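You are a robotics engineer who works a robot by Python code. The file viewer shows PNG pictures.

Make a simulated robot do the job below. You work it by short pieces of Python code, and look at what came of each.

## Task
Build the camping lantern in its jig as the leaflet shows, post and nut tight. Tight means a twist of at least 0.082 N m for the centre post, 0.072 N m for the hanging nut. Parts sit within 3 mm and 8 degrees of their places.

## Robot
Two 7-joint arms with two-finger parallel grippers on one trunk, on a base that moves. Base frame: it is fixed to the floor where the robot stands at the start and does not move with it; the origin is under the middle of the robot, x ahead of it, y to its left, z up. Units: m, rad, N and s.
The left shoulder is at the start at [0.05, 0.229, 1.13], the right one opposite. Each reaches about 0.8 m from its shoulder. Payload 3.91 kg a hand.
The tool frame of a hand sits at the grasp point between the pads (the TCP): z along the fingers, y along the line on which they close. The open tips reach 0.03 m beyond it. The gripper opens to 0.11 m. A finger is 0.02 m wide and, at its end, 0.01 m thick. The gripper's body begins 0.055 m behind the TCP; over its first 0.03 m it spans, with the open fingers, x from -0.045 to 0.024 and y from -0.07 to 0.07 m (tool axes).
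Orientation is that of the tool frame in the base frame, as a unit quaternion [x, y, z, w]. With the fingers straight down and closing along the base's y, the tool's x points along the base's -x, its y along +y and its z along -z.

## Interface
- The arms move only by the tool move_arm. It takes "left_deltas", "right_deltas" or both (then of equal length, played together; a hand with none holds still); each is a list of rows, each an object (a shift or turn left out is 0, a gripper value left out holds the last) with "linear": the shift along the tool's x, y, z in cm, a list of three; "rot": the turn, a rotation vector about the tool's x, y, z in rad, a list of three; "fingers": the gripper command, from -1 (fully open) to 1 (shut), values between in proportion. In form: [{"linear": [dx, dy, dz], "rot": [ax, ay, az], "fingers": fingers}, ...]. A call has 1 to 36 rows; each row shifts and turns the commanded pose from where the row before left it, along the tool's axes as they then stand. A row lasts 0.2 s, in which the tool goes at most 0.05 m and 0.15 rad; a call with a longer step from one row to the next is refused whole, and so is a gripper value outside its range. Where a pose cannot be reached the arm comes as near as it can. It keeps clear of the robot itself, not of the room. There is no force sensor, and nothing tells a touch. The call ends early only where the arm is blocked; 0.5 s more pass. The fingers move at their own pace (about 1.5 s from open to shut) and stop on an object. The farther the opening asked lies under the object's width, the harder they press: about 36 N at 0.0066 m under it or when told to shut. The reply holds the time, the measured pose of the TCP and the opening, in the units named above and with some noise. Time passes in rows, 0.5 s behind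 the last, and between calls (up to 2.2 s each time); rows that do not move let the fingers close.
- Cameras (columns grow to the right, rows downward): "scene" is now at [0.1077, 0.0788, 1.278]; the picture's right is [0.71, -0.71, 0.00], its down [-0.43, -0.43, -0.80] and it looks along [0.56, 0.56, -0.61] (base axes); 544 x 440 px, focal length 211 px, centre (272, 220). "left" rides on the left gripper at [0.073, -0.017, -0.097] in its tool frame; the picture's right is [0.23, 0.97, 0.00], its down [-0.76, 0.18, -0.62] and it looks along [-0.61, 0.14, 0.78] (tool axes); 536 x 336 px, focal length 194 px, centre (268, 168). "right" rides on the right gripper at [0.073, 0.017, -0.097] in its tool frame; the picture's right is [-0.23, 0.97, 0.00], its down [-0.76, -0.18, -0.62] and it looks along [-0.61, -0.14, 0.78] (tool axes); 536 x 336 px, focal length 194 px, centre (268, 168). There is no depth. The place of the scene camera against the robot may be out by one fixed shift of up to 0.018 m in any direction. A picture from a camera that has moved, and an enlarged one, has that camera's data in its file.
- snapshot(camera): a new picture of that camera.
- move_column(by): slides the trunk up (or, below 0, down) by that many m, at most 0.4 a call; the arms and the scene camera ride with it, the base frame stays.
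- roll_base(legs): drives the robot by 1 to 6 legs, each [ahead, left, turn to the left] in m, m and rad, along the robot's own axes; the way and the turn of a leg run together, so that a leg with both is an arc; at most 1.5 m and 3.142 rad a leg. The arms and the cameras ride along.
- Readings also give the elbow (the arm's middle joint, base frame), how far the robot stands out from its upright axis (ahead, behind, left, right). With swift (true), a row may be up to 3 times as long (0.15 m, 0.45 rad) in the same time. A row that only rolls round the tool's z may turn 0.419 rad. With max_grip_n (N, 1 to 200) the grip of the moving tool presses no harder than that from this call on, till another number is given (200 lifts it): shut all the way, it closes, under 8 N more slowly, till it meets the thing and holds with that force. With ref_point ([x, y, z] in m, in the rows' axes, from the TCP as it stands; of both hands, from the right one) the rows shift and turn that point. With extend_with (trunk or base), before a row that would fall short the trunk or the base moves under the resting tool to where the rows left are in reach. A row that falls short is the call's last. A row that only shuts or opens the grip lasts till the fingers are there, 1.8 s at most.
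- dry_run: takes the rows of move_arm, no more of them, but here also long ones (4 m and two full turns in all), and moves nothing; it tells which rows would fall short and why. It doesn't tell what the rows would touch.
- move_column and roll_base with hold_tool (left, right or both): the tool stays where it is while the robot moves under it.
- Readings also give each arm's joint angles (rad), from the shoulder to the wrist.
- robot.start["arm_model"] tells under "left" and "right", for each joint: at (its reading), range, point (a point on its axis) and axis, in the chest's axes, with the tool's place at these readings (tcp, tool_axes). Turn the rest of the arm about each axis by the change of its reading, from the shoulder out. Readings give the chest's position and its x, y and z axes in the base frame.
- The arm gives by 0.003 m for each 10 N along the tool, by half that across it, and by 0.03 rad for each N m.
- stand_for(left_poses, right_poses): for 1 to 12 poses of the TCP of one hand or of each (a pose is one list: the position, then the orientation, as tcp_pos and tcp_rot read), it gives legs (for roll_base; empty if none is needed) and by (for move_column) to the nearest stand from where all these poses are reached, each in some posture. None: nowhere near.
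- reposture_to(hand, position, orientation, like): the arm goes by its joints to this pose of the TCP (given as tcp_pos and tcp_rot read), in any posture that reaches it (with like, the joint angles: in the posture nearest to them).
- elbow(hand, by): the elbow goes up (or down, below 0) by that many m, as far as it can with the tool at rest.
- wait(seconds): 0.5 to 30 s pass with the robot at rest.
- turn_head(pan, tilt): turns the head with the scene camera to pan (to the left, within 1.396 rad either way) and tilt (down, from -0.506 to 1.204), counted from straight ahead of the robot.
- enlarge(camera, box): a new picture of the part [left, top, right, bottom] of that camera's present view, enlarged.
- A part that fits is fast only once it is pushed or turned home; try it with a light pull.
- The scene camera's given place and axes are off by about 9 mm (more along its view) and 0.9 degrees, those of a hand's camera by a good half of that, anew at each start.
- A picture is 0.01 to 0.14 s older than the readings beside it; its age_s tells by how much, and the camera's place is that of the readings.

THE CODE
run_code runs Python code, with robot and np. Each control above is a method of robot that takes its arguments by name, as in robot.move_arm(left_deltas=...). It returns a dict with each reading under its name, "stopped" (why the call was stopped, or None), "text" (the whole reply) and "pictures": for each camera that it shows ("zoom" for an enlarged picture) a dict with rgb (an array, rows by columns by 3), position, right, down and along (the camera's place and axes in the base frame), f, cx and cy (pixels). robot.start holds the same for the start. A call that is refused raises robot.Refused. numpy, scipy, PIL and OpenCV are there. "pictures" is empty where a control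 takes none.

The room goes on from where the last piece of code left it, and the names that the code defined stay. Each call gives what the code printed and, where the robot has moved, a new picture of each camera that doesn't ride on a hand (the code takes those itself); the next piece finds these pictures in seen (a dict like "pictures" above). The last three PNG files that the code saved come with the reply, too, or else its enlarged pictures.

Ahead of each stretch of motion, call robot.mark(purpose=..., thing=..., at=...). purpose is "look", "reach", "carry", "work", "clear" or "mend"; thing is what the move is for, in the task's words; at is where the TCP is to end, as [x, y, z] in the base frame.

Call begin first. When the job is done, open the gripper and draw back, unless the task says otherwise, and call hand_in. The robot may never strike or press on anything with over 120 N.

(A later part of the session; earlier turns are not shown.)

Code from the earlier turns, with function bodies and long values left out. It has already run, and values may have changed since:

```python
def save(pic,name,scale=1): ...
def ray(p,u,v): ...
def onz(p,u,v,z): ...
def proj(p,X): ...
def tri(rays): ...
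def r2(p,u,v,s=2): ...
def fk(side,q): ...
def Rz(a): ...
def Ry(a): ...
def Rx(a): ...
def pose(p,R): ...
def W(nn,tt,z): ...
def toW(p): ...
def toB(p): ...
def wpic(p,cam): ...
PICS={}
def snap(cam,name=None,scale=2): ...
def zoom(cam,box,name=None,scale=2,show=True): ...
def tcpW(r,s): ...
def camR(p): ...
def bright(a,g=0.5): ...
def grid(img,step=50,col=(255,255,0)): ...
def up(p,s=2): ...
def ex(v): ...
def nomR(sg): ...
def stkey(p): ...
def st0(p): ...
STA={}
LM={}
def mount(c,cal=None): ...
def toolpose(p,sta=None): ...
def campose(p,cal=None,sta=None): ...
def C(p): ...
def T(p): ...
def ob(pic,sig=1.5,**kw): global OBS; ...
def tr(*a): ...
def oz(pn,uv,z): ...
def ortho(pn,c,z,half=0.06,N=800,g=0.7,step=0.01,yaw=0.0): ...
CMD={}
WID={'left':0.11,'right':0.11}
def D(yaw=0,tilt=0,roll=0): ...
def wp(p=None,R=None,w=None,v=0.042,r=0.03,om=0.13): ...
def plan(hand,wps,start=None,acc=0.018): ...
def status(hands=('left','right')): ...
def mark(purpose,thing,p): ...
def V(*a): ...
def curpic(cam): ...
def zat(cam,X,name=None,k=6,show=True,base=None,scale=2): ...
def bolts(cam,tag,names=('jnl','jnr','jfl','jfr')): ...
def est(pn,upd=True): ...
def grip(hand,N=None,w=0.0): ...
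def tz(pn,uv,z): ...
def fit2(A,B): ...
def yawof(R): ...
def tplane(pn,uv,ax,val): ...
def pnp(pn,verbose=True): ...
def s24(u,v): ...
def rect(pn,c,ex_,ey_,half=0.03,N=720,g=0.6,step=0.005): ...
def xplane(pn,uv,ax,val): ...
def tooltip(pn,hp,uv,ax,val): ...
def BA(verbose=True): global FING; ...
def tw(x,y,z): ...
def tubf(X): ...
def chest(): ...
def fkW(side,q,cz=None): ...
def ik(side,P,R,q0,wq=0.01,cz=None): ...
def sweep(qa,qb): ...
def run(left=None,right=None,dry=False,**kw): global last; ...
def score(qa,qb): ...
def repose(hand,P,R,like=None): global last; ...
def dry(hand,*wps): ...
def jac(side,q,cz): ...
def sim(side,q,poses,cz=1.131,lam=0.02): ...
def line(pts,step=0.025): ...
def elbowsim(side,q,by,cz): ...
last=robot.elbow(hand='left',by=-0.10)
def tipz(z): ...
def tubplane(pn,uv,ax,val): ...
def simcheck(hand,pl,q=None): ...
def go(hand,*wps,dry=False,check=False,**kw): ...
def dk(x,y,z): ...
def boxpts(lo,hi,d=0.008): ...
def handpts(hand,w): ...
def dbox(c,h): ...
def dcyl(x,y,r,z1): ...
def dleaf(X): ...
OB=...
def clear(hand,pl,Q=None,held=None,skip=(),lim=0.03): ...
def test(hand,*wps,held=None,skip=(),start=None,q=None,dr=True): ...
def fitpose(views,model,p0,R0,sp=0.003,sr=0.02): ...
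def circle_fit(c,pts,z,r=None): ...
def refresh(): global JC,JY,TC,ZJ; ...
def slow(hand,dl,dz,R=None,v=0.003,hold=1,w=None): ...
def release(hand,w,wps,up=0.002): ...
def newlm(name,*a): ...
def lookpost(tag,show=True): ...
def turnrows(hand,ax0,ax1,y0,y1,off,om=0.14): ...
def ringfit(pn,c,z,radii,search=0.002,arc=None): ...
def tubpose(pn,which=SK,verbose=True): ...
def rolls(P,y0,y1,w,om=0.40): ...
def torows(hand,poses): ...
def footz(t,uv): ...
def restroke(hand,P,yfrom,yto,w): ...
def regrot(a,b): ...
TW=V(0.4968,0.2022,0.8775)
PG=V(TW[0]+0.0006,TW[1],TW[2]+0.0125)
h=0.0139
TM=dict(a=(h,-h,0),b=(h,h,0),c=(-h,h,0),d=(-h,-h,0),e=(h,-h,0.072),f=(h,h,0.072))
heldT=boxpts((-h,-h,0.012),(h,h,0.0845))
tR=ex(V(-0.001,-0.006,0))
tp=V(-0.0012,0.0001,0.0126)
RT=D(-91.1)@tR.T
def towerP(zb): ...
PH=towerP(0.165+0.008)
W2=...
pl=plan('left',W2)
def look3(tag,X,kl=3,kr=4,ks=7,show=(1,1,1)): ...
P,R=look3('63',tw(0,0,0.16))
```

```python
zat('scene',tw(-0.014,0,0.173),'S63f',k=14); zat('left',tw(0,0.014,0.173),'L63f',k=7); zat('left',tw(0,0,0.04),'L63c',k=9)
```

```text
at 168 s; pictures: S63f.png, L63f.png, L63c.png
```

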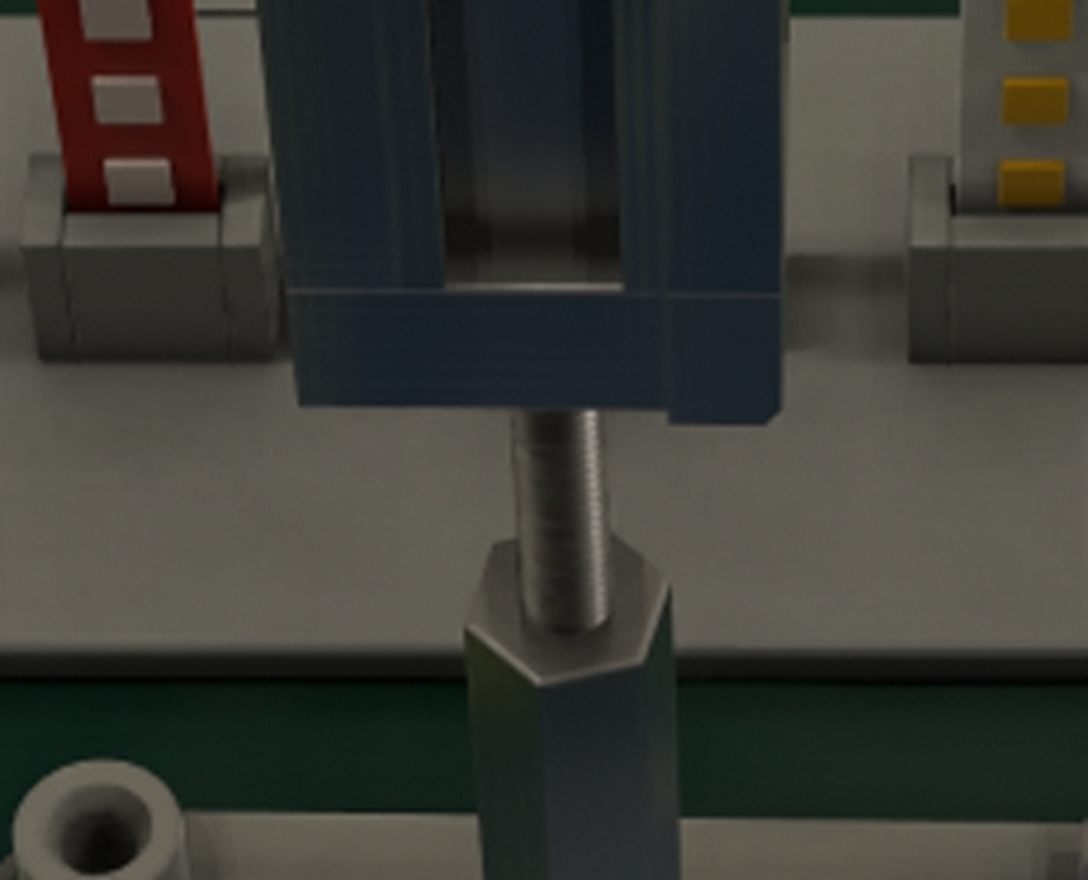

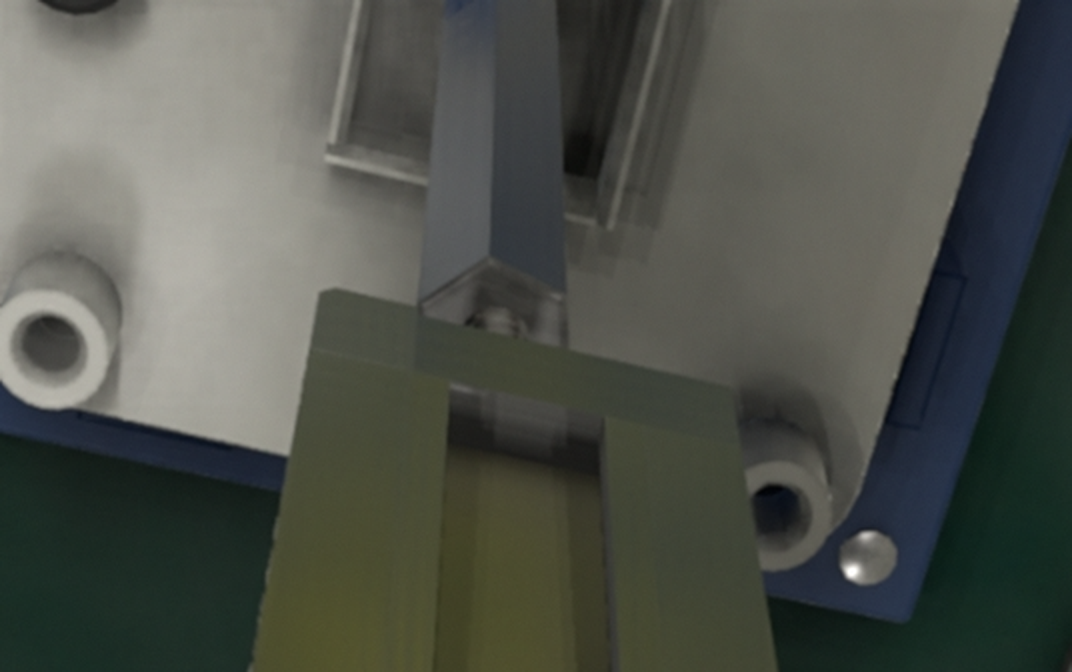

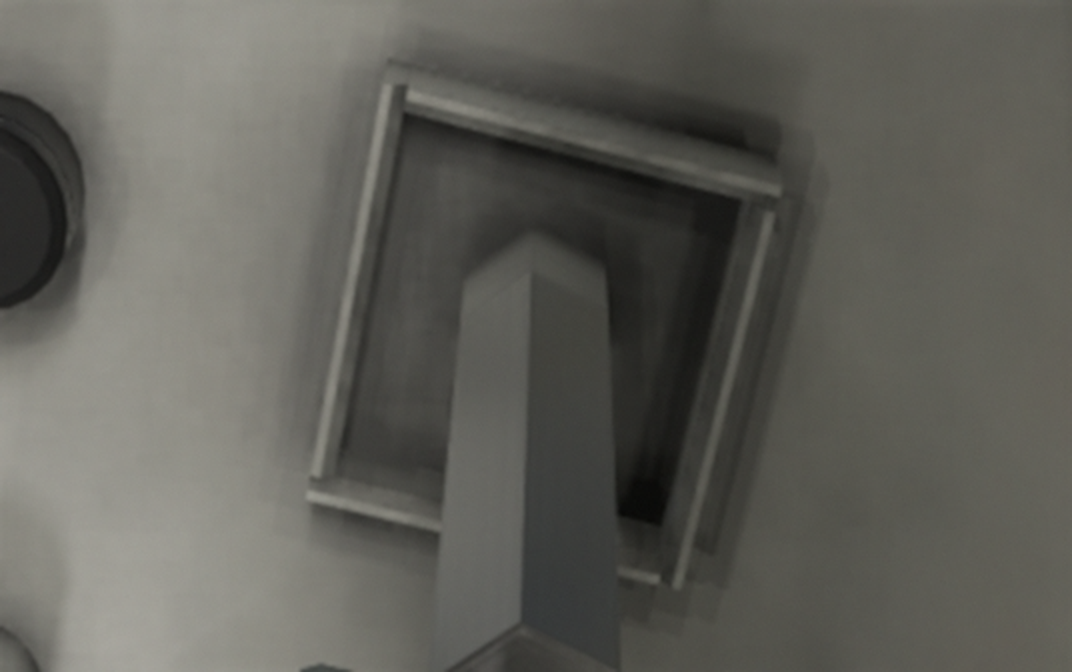

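```python
for n_ in ['S63f']: STA[stkey(PICS[n_])]=STA[stkey(PICS['S63z'])]
zh=ZJ+0.139
hx=np.array([oz('S63f',uv,zh) for uv in [(466,626),(541,686),(641,662),(671,582),(613,534),(494,545)]]); print('hex S',tubf(hx.mean(0)),np.linalg.norm(hx-hx.mean(0),axis=1).round(4))
print('hex corners by L',[tubf(oz('L63f',uv,zh)) for uv in [(419,305),(490,258),(563,296)]], 'by S',[tubf(x) for x in hx])
print('tri corner',tubf(tr('L63f',(490,258),'S63f',(466,626))[0]),tubf(tr('L63f',(419,305),'S63f',(541,686))[0]))
print('thread base by R',tubplane('R63z',(494,207),1,-0.002))
# tower band corners (top of the solid band)
print('S near face',tubplane('S63f',(287,291),0,-0.0145),tubplane('S63f',(781,296),0,-0.0145),tubplane('S63f',(668,423),0,-0.0145))
print('L left face',tubplane('L63f',(309,350),1,0.0136),tubplane('L63f',(741,441),1,0.0136))
print('tri',tr('S63f',(287,291),'L63f',(309,350)),tubf(tr('S63f',(287,291),'L63f',(309,350))[0]))
tubpose('S63z',which=[(1,1),(1,-1)])
```

```text
hex S [ -0.7    0.07 139.  ] [0.0069 0.0066 0.0064 0.0066 0.0063 0.007 ]
hex corners by L [array([ -6.7 ,   2.35, 139.  ]), array([ -2.01,   7.23, 139.  ]), array([  4.28,   5.64, 139.  ])] by S [array([ -2.42,   6.7 , 139.  ]), array([ -7.07,   1.72, 139.  ]), array([ -5.11,  -4.55, 139.  ]), array([  1.25,  -6.27, 139.  ]), array([  5.06,  -2.42, 139.  ]), array([  4.07,   5.22, 139.  ])]
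tri corner [ -1.9    6.86 138.18] [ -6.59   1.91 138.17]
thread base by R [ -0.8  -2.  138.8]
S near face [-14.5   13.96 187.01] [-14.5  -13.82 187.  ] [-14.5   -7.24 175.39]
L left face [-14.68  13.6  185.12] [ 13.79  13.6  183.72]
tri (array([0.3412, 0.0277, 0.9958]), 0.18) [-14.59  14.11 186.97]
S63z deck centre [0.3558 0.0133] yaw -1.21 res [[0.0, 0.02], [-0.0, -0.02]]
at 168 s; pictures: none, as the robot has not moved
```

```python
p0=CMD['left'][0]
pl=plan('left',[wp(p0+V(0,0,-0.026),v=0.008,r=0.001),wp(p0+V(0,0,-0.032),v=0.002)]); run(left=pl)
P,R=look3('64',tw(0,0,0.14),kl=5,kr=5,ks=12); print('tower bottom by hand',tubf(P+R@(tp+tR@V(0,0,0.072))))
```

```text
left t 169.5 P [0.3546 0.0138 1.0346] err mm [-0.8 -0.6  0.1] rot err [0.0018 0.0017 0.0054] w 0.0275 q [1.784, 0.332, -1.491, 1.904, 1.813, -1.653, 0.002] elbow [0.341 0.313 1.197] chest z 1.1323
left bolts {'jnl': [-0.1, -1.02, 5007], 'jnr': [-0.29, -1.19, 5076], 'jfl': [-0.03, -1.03, 5263]}
left actual [0.3552 0.0143 1.0336] actual-cmd mm [-0.28 -0.17 -0.88] rot [0.0031 0.0015 0.0026]
right bolts {'jnr': [-0.02, 0.22, 6029], 'jfr': [0.22, 0.11, 5245]}
scene bolts {'jnl': [-0.13, -0.15, 5498], 'jnr': [-0.17, -0.09, 5336], 'jfl': [-0.16, -0.16, 5608], 'jfr': [-0.19, -0.17, 5748]}
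tower bottom by hand [ -0.4    0.08 140.12]
at 170 s; pictures: scene, L64z.png, R64z.png, S64z.png
```

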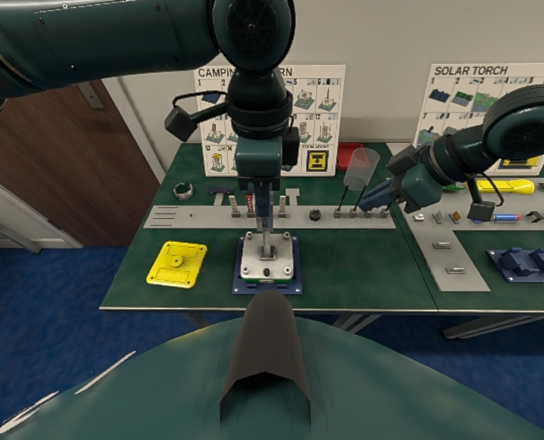

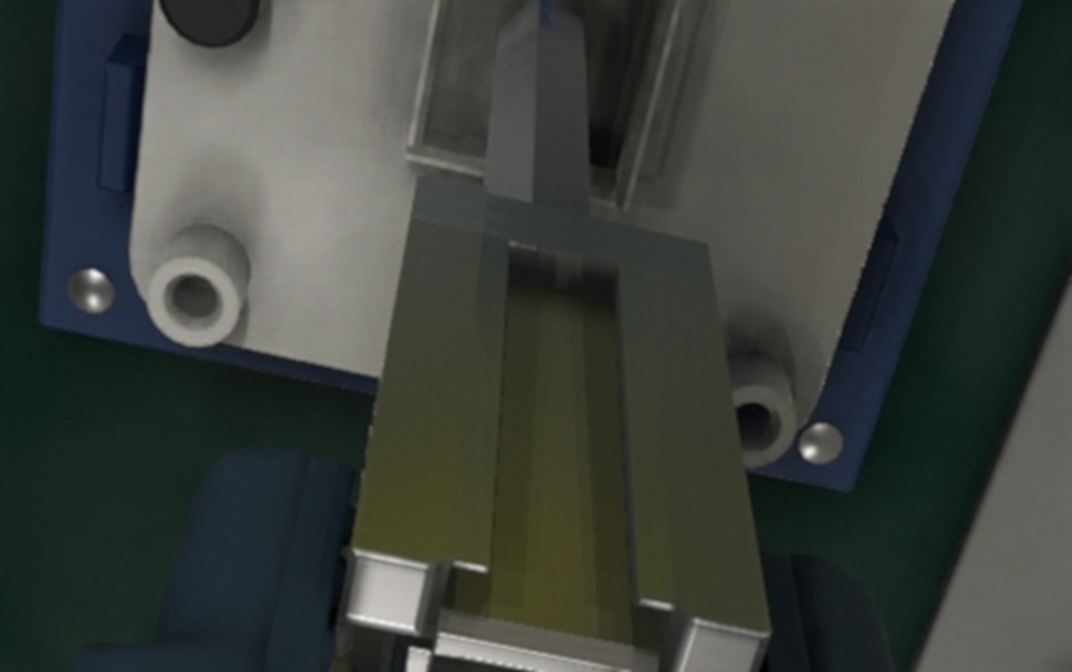

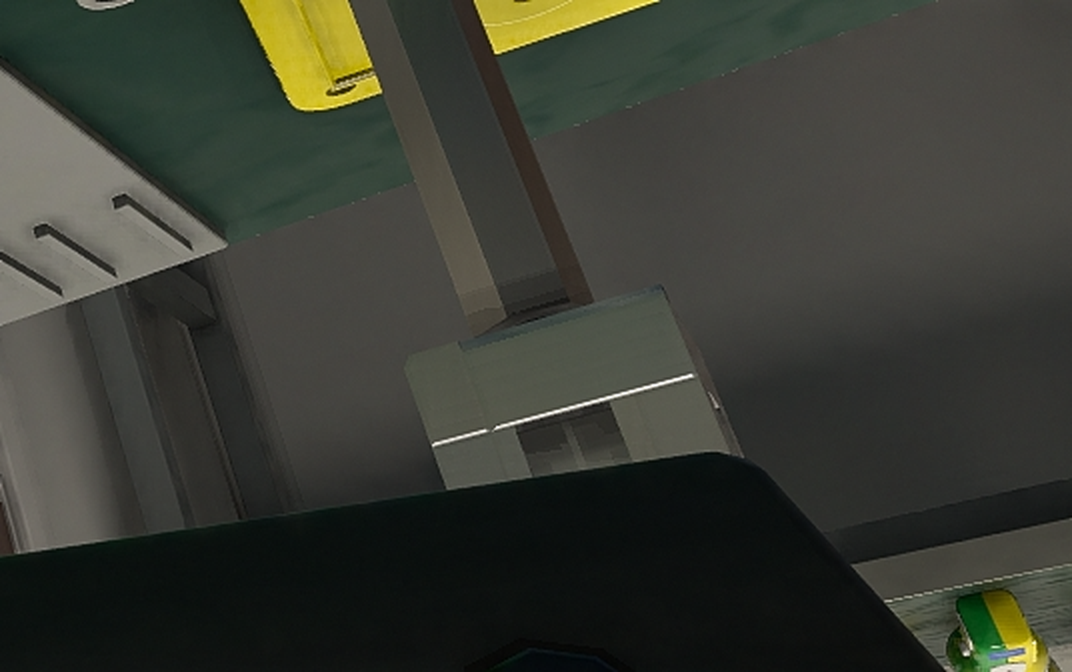

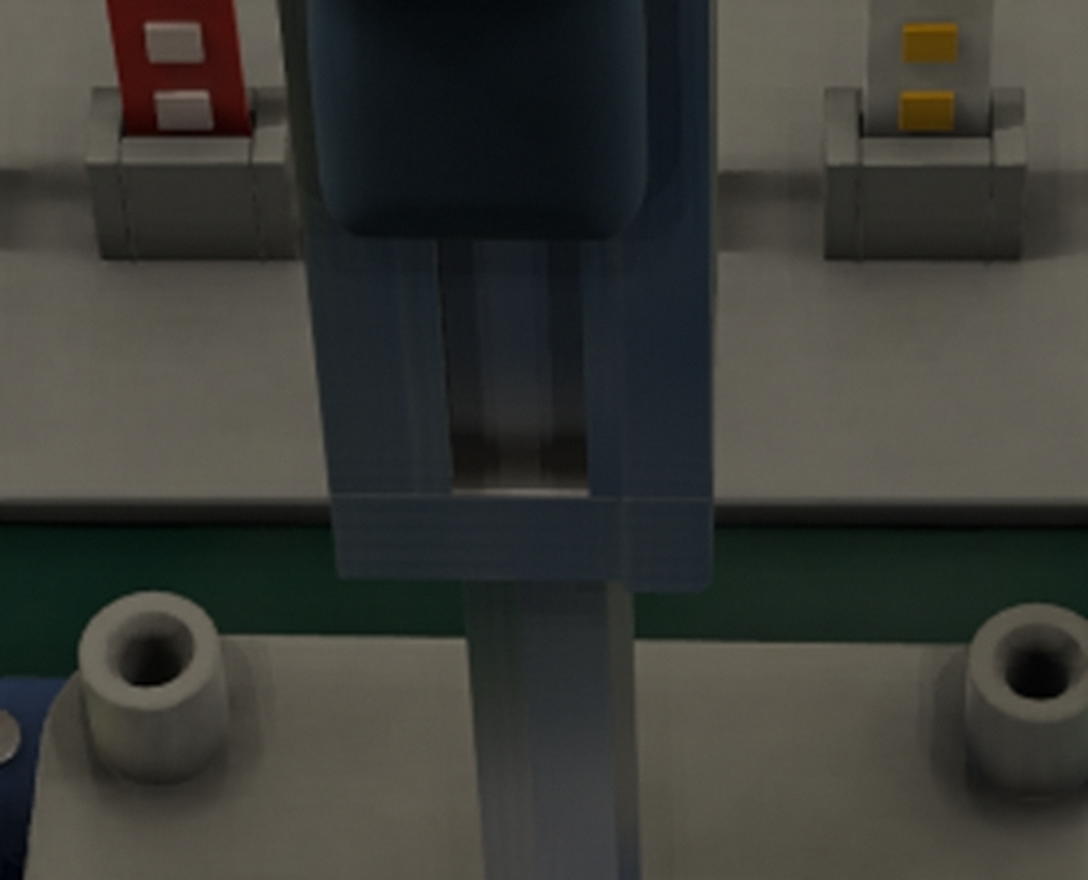

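```python
print('S near face',tubplane('S64z',(332,494),0,-0.0143),tubplane('S64z',(714,499),0,-0.0143))
print('R face',tubplane('R64z',(432,445),1,-0.0135),tubplane('R64z',(694,376),1,-0.0135))
print('tri',tubf(tr('S64z',(714,499),'R64z',(694,376))[0]))
print('post S',tubplane('S64z',(466,590),0,-0.0017),tubplane('S64z',(633,590),0,0.0006))
print('post R',tubplane('R64z',(462,303),1,0.0),tubplane('R64z',(583,275),1,0.002))
```

```text
S near face [-14.3   14.53 153.32] [-14.3  -13.33 153.22]
R face [ 13.38 -13.5  153.36] [-14.06 -13.5  153.5 ]
tri [-14.18 -13.31 153.35]
post S [ -1.7    6.69 123.37] [  0.6   -6.42 120.35]
post R [  6.58   0.   133.27] [ -6.72   2.   133.8 ]
at 170 s; pictures: none, as the robot has not moved
```

```python
p0=CMD['left'][0]; p1=p0+V(0,-0.0005,0)
pl=plan('left',[wp(p1+V(0,0,-0.001),v=0.001,r=0.0005),wp(p1+V(0,0,-0.009),v=0.0025)]); run(left=pl)
e=tcpW(last,'left')[0]-CMD['left'][0]
zat('right',tw(0,0,0.14),'R65z',k=5); STA[stkey(PICS['R65z'])]=STA[stkey(PICS['R64z'])]
```

```text
left t 170.8 P [0.3555 0.0141 1.0254] err mm [ 0.1  0.2 -0.1] rot err [0.0018 0.0017 0.0054] w 0.0275 q [1.768, 0.328, -1.503, 1.909, 1.794, -1.641, 0.007] elbow [0.341 0.309 1.191] chest z 1.1323
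at 171 s; pictures: scene, R65z.png
```

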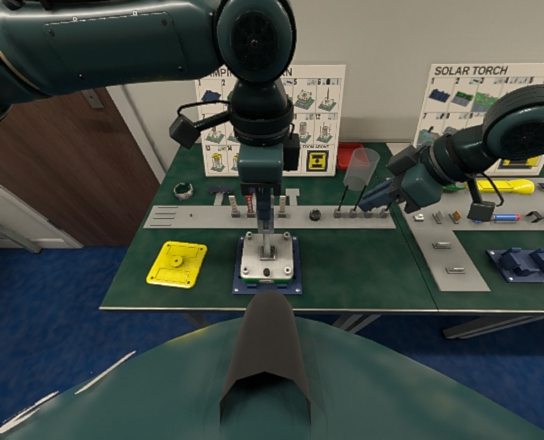

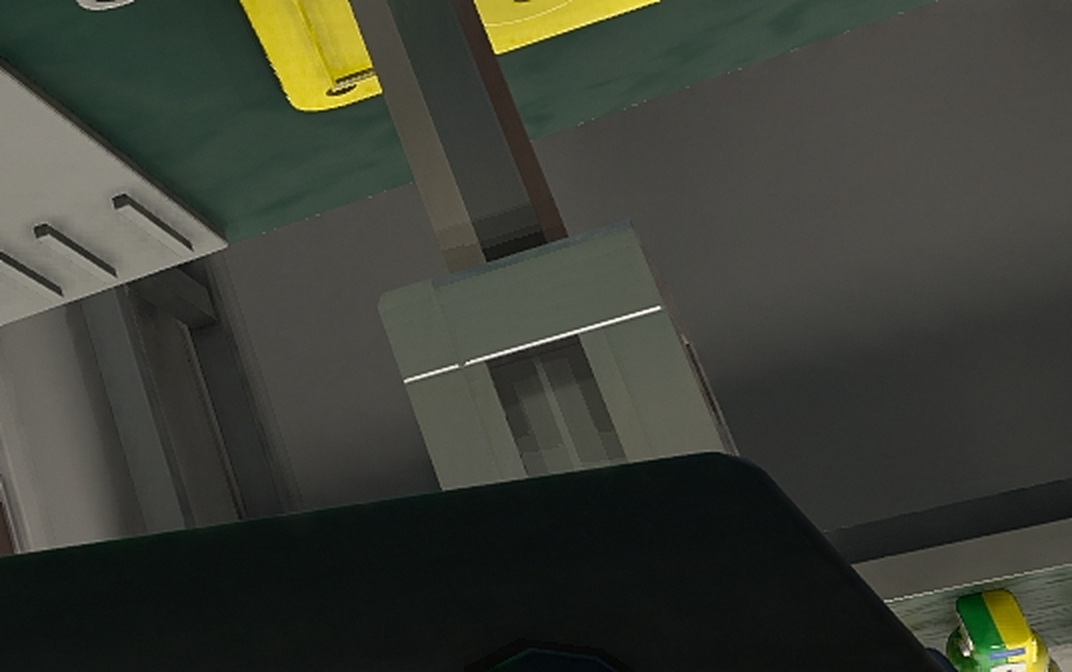

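```python
p0=CMD['left'][0]; p1=p0+V(0.0002,0,-0.0845)
pl=plan('left',[wp(p1+V(0,0,0.005),v=0.012,r=0.001),wp(p1,v=0.003)]); run(left=pl)
P,R=look3('66',tw(0,0,0.05),kl=4,kr=6,ks=10); print('tower bottom by hand',tubf(P+R@(tp+tR@V(0,0,0.0715))))
```

```text
left t 172.9 P [0.3558 0.0136 0.9388] err mm [ 0.2 -0.3 -2.2] rot err [0.0018 0.0018 0.0027] w 0.0275 q [1.639, 0.333, -1.642, 1.95, 1.614, -1.51, 0.024] elbow [0.349 0.315 1.149] chest z 1.1319
left bolts {'jnl': [0.34, -0.9, 4882], 'jfl': [-0.31, -0.8, 5100]}
left actual [0.3555 0.0142 0.9401] actual-cmd mm [-0.09  0.23 -0.91] rot [0.0026 0.0024 0.0028]
right bolts {'jnr': [-0.01, 0.28, 6096], 'jfr': [0.26, 0.18, 5256]}
scene bolts {'jnl': [-0.03, -0.13, 5440], 'jnr': [-0.11, -0.16, 5312], 'jfl': [-0.1, -0.27, 5739], 'jfr': [-0.09, -0.28, 5772]}
tower bottom by hand [-0.09 -0.05 47.09]
at 173 s; pictures: scene, L66z.png, R66z.png, S66z.png
```

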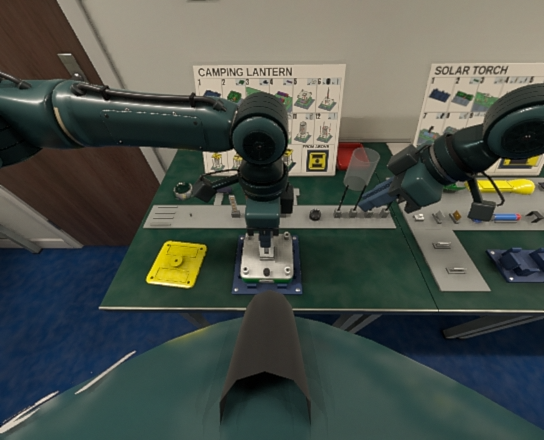

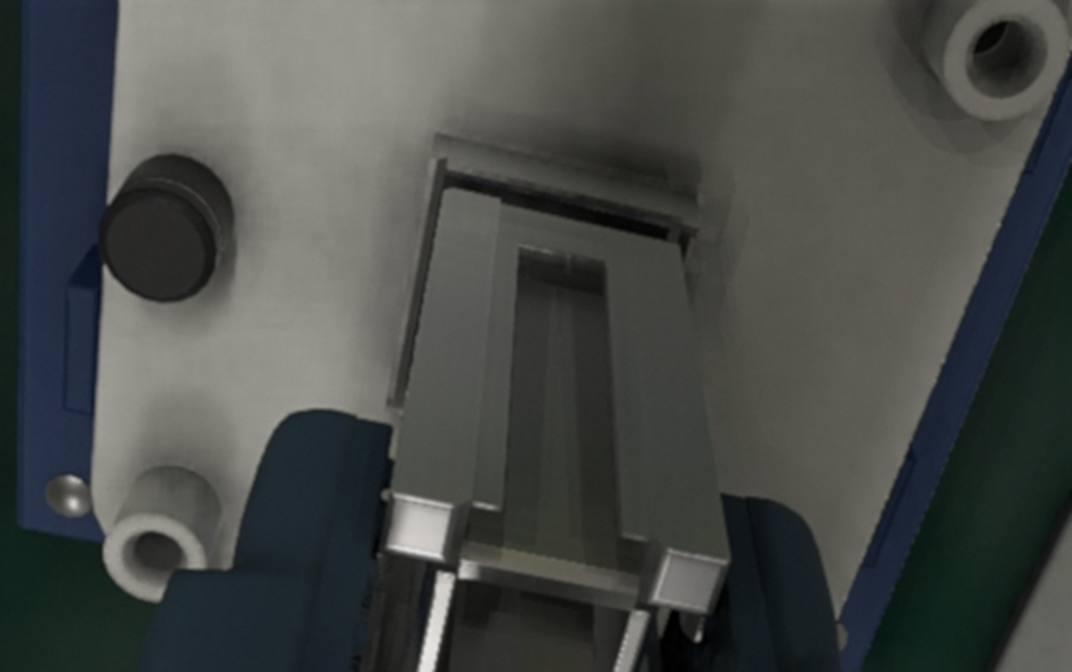

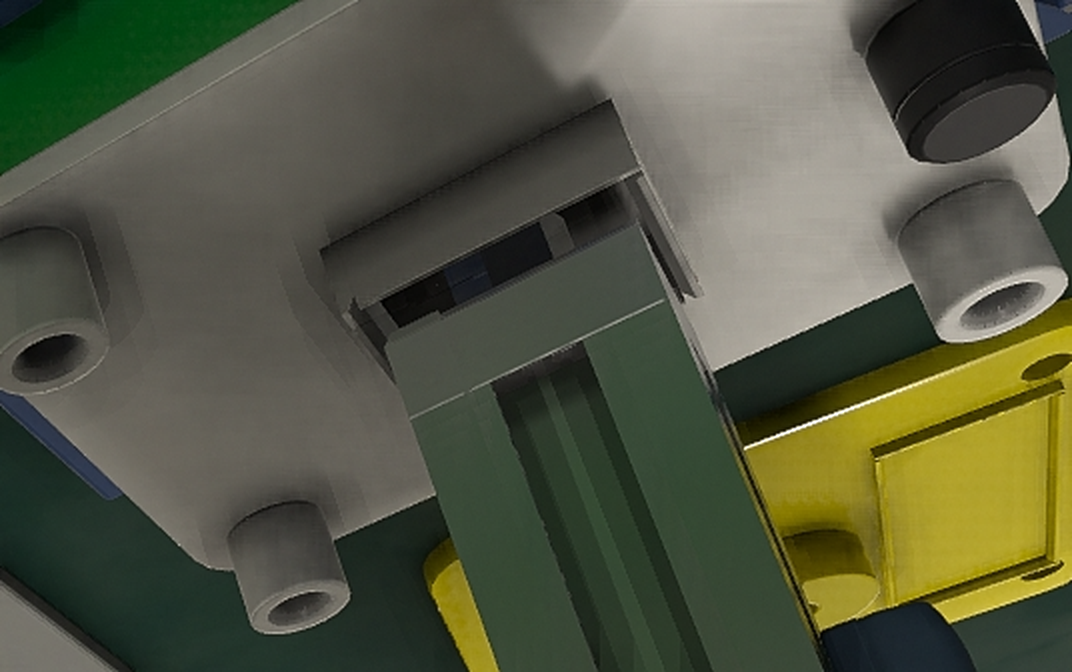

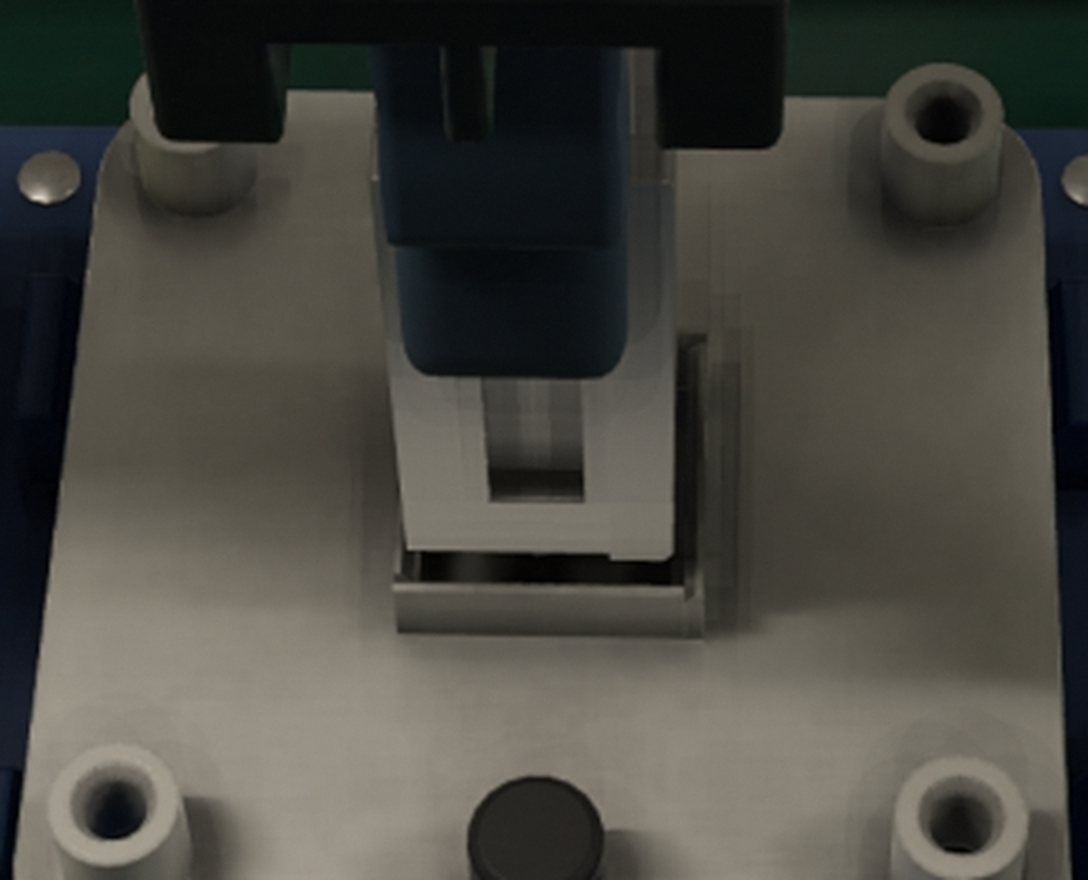

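```python
print(tubplane('R66z',(410,419),1,-0.0135),tubplane('R66z',(663,300),1,-0.0135),tubplane('R66z',(321,250),1,-0.0165),tubplane('R66z',(611,99),1,-0.0165))
p0=CMD['left'][0]; p1=p0+V(0,-0.0005,0)
mark('work','metal tower',p1+V(0,0,-0.013))
pl=plan('left',[wp(p1+V(0,0,-0.002),v=0.002,r=0.0005),wp(p1+V(0,0,-0.016),v=0.0025)]); run(left=pl)
P,R=look3('67',tw(0,0,0.05),kl=4,kr=6,ks=10,show=(0,1,1)); print('tower bottom by hand',tubf(P+R@(tp+tR@V(0,0,0.0715))))
```

```text
[ 13.68 -13.5   60.55] [-13.65 -13.5   60.48] [ 16.18 -16.5   35.43] [-16.52 -16.5   35.46]
left t 174.5 P [0.3553 0.0148 0.9279] err mm [-0.3  1.4  2.9] rot err [0.0018 0.0018 0.0027] w 0.0275 q [1.614, 0.332, -1.662, 1.948, 1.583, -1.491, 0.028] elbow [0.348 0.313 1.145] chest z 1.1321
left bolts {'jnl': [0.16, -0.28, 4937], 'jfl': [0.21, -0.31, 5130]}
left actual [0.3548 0.0136 0.9273] actual-cmd mm [-0.84  0.13  2.3 ] rot [0.0014 0.0001 0.0023]
right bolts {'jnr': [-0.01, 0.26, 6167], 'jfr': [0.25, 0.26, 5252]}
scene bolts {'jnl': [-0.12, -0.14, 5445], 'jnr': [-0.2, -0.09, 5376], 'jfl': [-0.21, -0.14, 5669], 'jfr': [-0.12, -0.18, 5778]}
tower bottom by hand [-0.63 -0.77 34.3 ]
at 175 s; pictures: scene, R67z.png, S67z.png
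```

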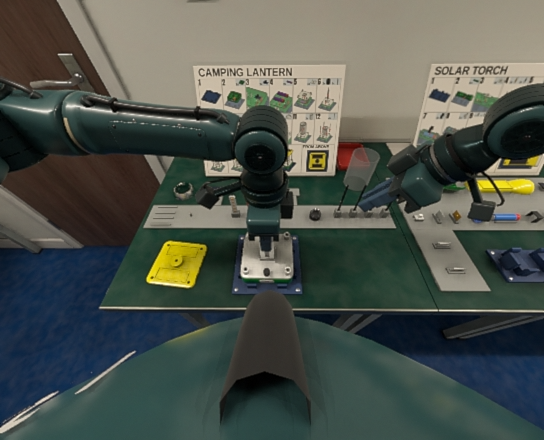

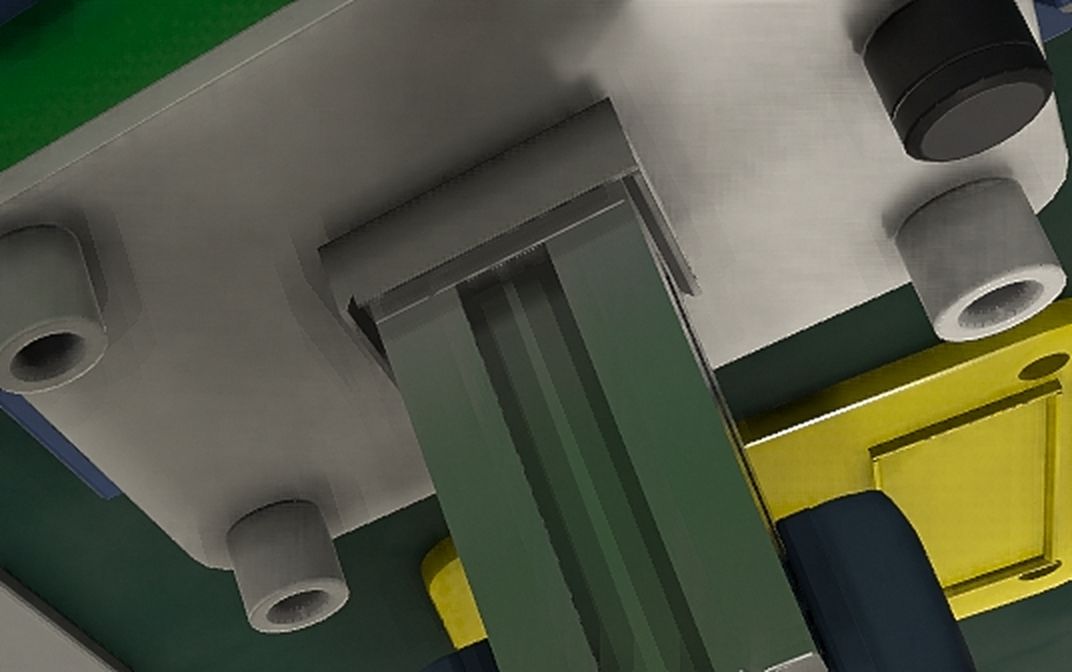

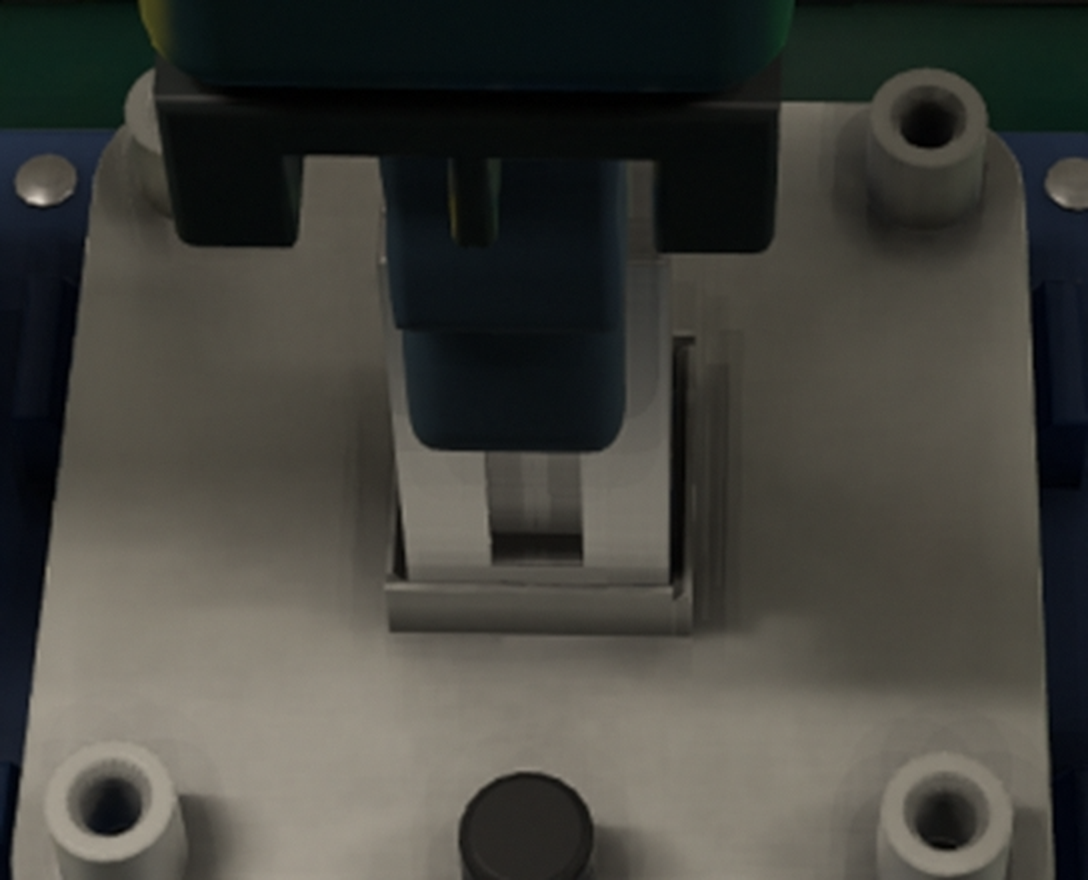

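```python
print(tubplane('R67z',(377,322),1,-0.0139),tubplane('R67z',(624,199),1,-0.0139))
print({k:LM[k].round(4) for k in LM if k.startswith('led')})
for nm,uvs in [('s1',[(35,134),(114,134),(40,124),(105,124)]),('red',[(271,134),(351,134),(278,124),(344,124)]),('s4',[(746,134),(826,134),(753,124),(819,124)])]:
    print(nm,[xplane('S63z',uv,0,0.494).round(4).tolist() for uv in uvs])
save(np.hstack([rect('S63z',V(0.4935,0.0605,0.855),V(0,-1,0),V(0,0,1),half=0.04,N=640),rect('S63z',V(0.4935,-0.0234,0.855),V(0,-1,0),V(0,0,1),half=0.04,N=640)]),'a.png')
zat('right',V(0.4935,0.04,0.86),'R67s',k=3)
```

```text
[ 13.16 -13.9   46.96] [-14.23 -13.9   46.89]
{'led1': array([0.4924, 0.1026, 0.8762]), 'led2': array([0.4921, 0.0605, 0.8762]), 'led3': array([0.4917, 0.0187, 0.8762]), 'led4': array([ 0.4913, -0.0233,  0.8762])}
s1 [[0.494, 0.1091, 0.8839], [0.494, 0.0951, 0.8838], [0.494, 0.1078, 0.8864], [0.494, 0.0964, 0.8863]]
red [[0.494, 0.0674, 0.8836], [0.494, 0.0533, 0.8834], [0.494, 0.0659, 0.886], [0.494, 0.0543, 0.8859]]
s4 [[0.494, -0.0163, 0.8829], [0.494, -0.0304, 0.8827], [0.494, -0.0175, 0.8853], [0.494, -0.0291, 0.8852]]
at 175 s; pictures: a.png, R67s.png
```

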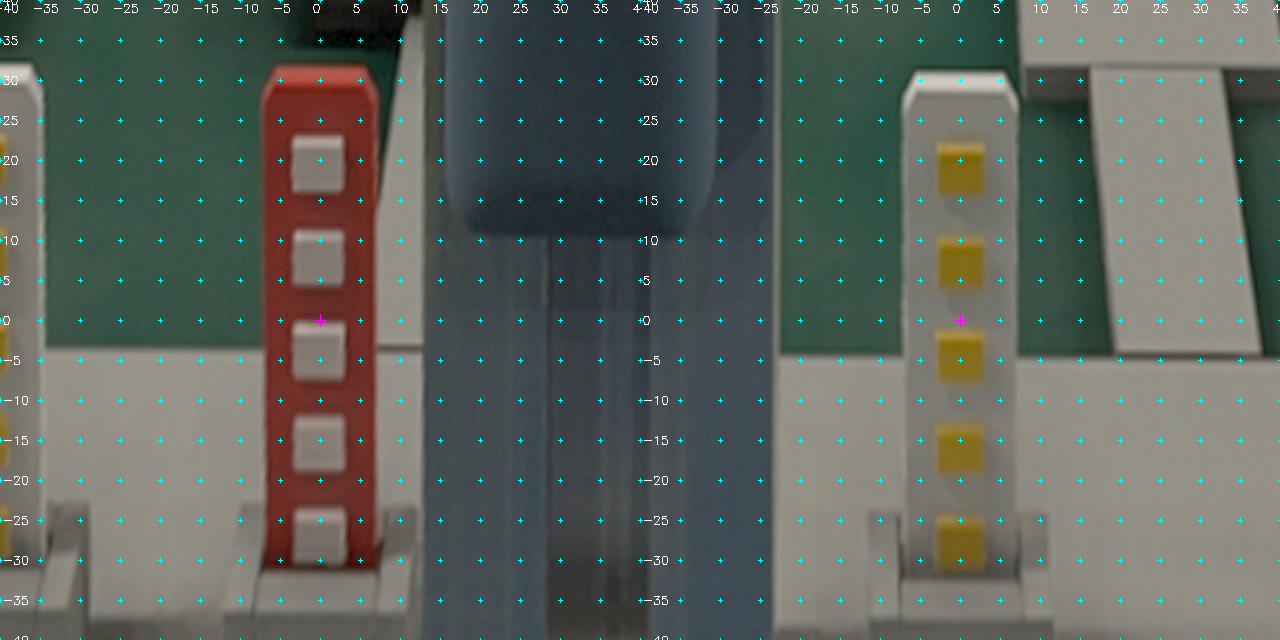

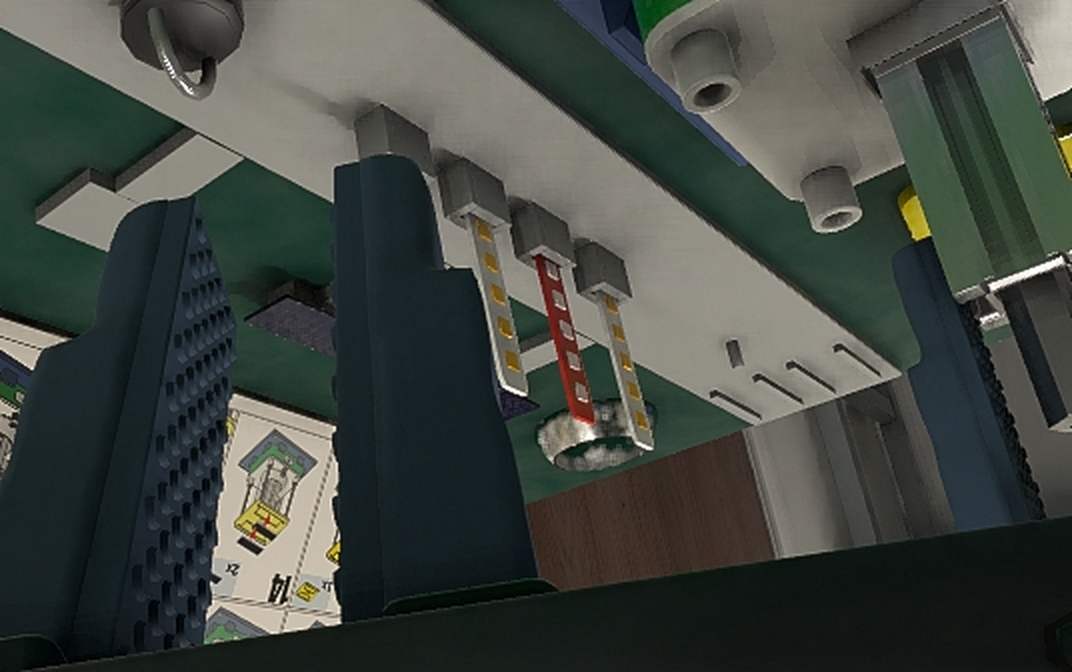

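```python
OB['tower']=dbox(tw(0,0,0.071),(0.014,0.014,0.036))
PARKL=V(0.40,0.22,0.975); LPK=D(-58,30)
p0=CMD['left'][0]
WL=[wp(p0+V(0,0.045,0.022),v=0.025,r=0.03),wp(PARKL,LPK,0.026,r=0.02)]
keep=WID['left']; WID['left']=0.04
test('left',*WL,start=(p0+V(0,0,0.003),CMD['left'][1])); WID['left']=keep
SX={1:V(0.4940,0.1024,0.885),2:V(0.4937,0.0605,0.885),3:V(0.4933,0.0186,0.885),4:V(0.4929,-0.0234,0.885)}
XO=-0.005   # strip's place along the tool's x
def stripG(i,depth=0.010): return SX[i]+V(XO,0,0.0303-depth)
PG=stripG(2)
WR=[wp(PG+V(-0.01,-0.07,0.075),D(20,8),0.024,r=0.05),wp(PG+V(0,0,0.040),D(0),v=0.025,r=0.015),wp(PG+V(0,0,0.024),v=0.005)]
qe,st=test('right',*WR)
qe,st=test('right',wp(PG),start=st,q=qe)
PS=tw(0,-0.0111-0.005,0.124+0.0203)
qe,st=test('right',wp(PG+V(0,0,0.09),r=0.03),wp(tw(0.03,-0.05,0.225),D(75),r=0.03),wp(PS+V(0,0,0.07),D(89)),wp(PS),start=st,q=qe)
```

```text
sim left end [ 1.54  1.31 -1.51  2.22  1.65 -1.08 -0.12] max q2 1.31 margins [1.32 0.79 0.91 0.29 1.22 0.49 2.88] err 0.0 elbow [0.15 0.52 1.13]
clearance mm: {'post/body': 10.7, 'post/fing': 12.9, 'tower/fing': 5.7}
sim right end [ 1.52  0.01 -1.54  1.2   1.51 -1.58  1.19] max q2 1.14 margins [1.38 0.41 1.03 0.29 1.33 0.4  1.81] err 0.0 elbow [ 0.36 -0.21  1.12]
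clearance mm: {'strip2/fing': 13.9, 'strip3/fing': 17.3, 'strip1/fing': 17.3}
13 rows: right hand would fall short: row 7, 8, 9, 10 (row 7: the arm would meet the other arm; short by 0.022 m and 0.105 rad; another posture of the arm reaches the last pose; with extend_with the robot looks for a place from which the rows are in reach)
sim right end [ 1.48  0.   -1.56  1.19  1.49 -1.54  1.19] max q2 0.01 margins [1.47 0.41 1.   1.16 1.36 0.44 1.81] err 0.0 elbow [ 0.36 -0.21  1.1 ]
clearance mm: {'strip1/fing': 15.0, 'strip2/fing': -0.0, 'strip3/fing': 15.0}
sim right end [ 1.51  0.3  -1.47  1.93  1.54 -1.67  0.07] max q2 0.36 margins [1.33 0.41 1.02 0.58 1.16 0.23 1.79] err 0.0 elbow [ 0.35 -0.3   1.11]
clearance mm: {'strip1/fing': 15.0, 'strip2/fing': -0.0, 'strip3/fing': 15.0, 'post/fing': 3.2, 'tower/fing': 7.3}
at 175 s; pictures: scene
```

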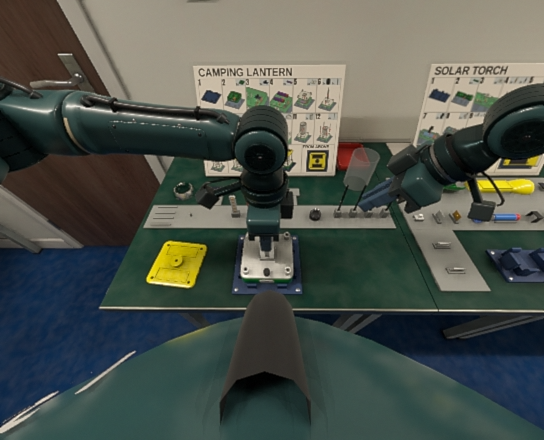

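```python
keep=WID['left']
plL=release('left',0.040,WL,up=0.0025); WID['left']=keep
plR=plan('right',WR); h0=(CMD['right'][0],CMD['right'][1],WID['right']); plR=[h0]*6+plR+[plR[-1]]
print(len(plL),len(plR))
if run(left=plL,right=plR,dry=True):
    mark('reach','red LED strip',PG)
    run(left=plL,right=plR)
    snap('right','R68'); zat('right',SX[2]+V(0,0,-0.02),'R68z',k=3); bolts('right','R68')
    zat('left',SX[2]+V(0,0,0.0),'L68z',k=3); bolts('left','L68'); bolts('scene','S68'); zat('scene',tw(0,0,0.08),'S68z',k=7,show=False)
```

```text
11 20
20 rows: every row is in reach
left t 178.6 P [0.4    0.2208 0.9744] err mm [ 0.   0.8 -0.6] rot err [-0.0013 -0.0013  0.0008] w 0.0255 q [1.508, 1.314, -1.491, 2.215, 1.635, -1.075, -0.129] elbow [0.147 0.524 1.131] chest z 1.135
right t 178.6 P [0.489  0.06   0.9284] err mm [ 0.3 -0.5 -0.9] rot err [0.     0.     0.0009] w 0.0233 q [1.494, 0.009, -1.511, 1.203, 1.478, -1.597, 1.189] elbow [ 0.359 -0.213  1.112] chest z 1.135
right bolts {'jfl': [0.2, 1.18, 4925], 'jfr': [0.23, 1.4, 4995]}
left bolts {'jnl': [-0.2, -1.5, 5014], 'jfl': [0.26, -1.51, 5383]}
scene bolts {'jnl': [-0.04, -0.11, 5503], 'jnr': [-0.1, -0.1, 5410], 'jfl': [-0.13, -0.15, 5603], 'jfr': [-0.12, -0.21, 5420]}
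at 179 s; pictures: scene, R68.png, R68z.png, L68z.png
```

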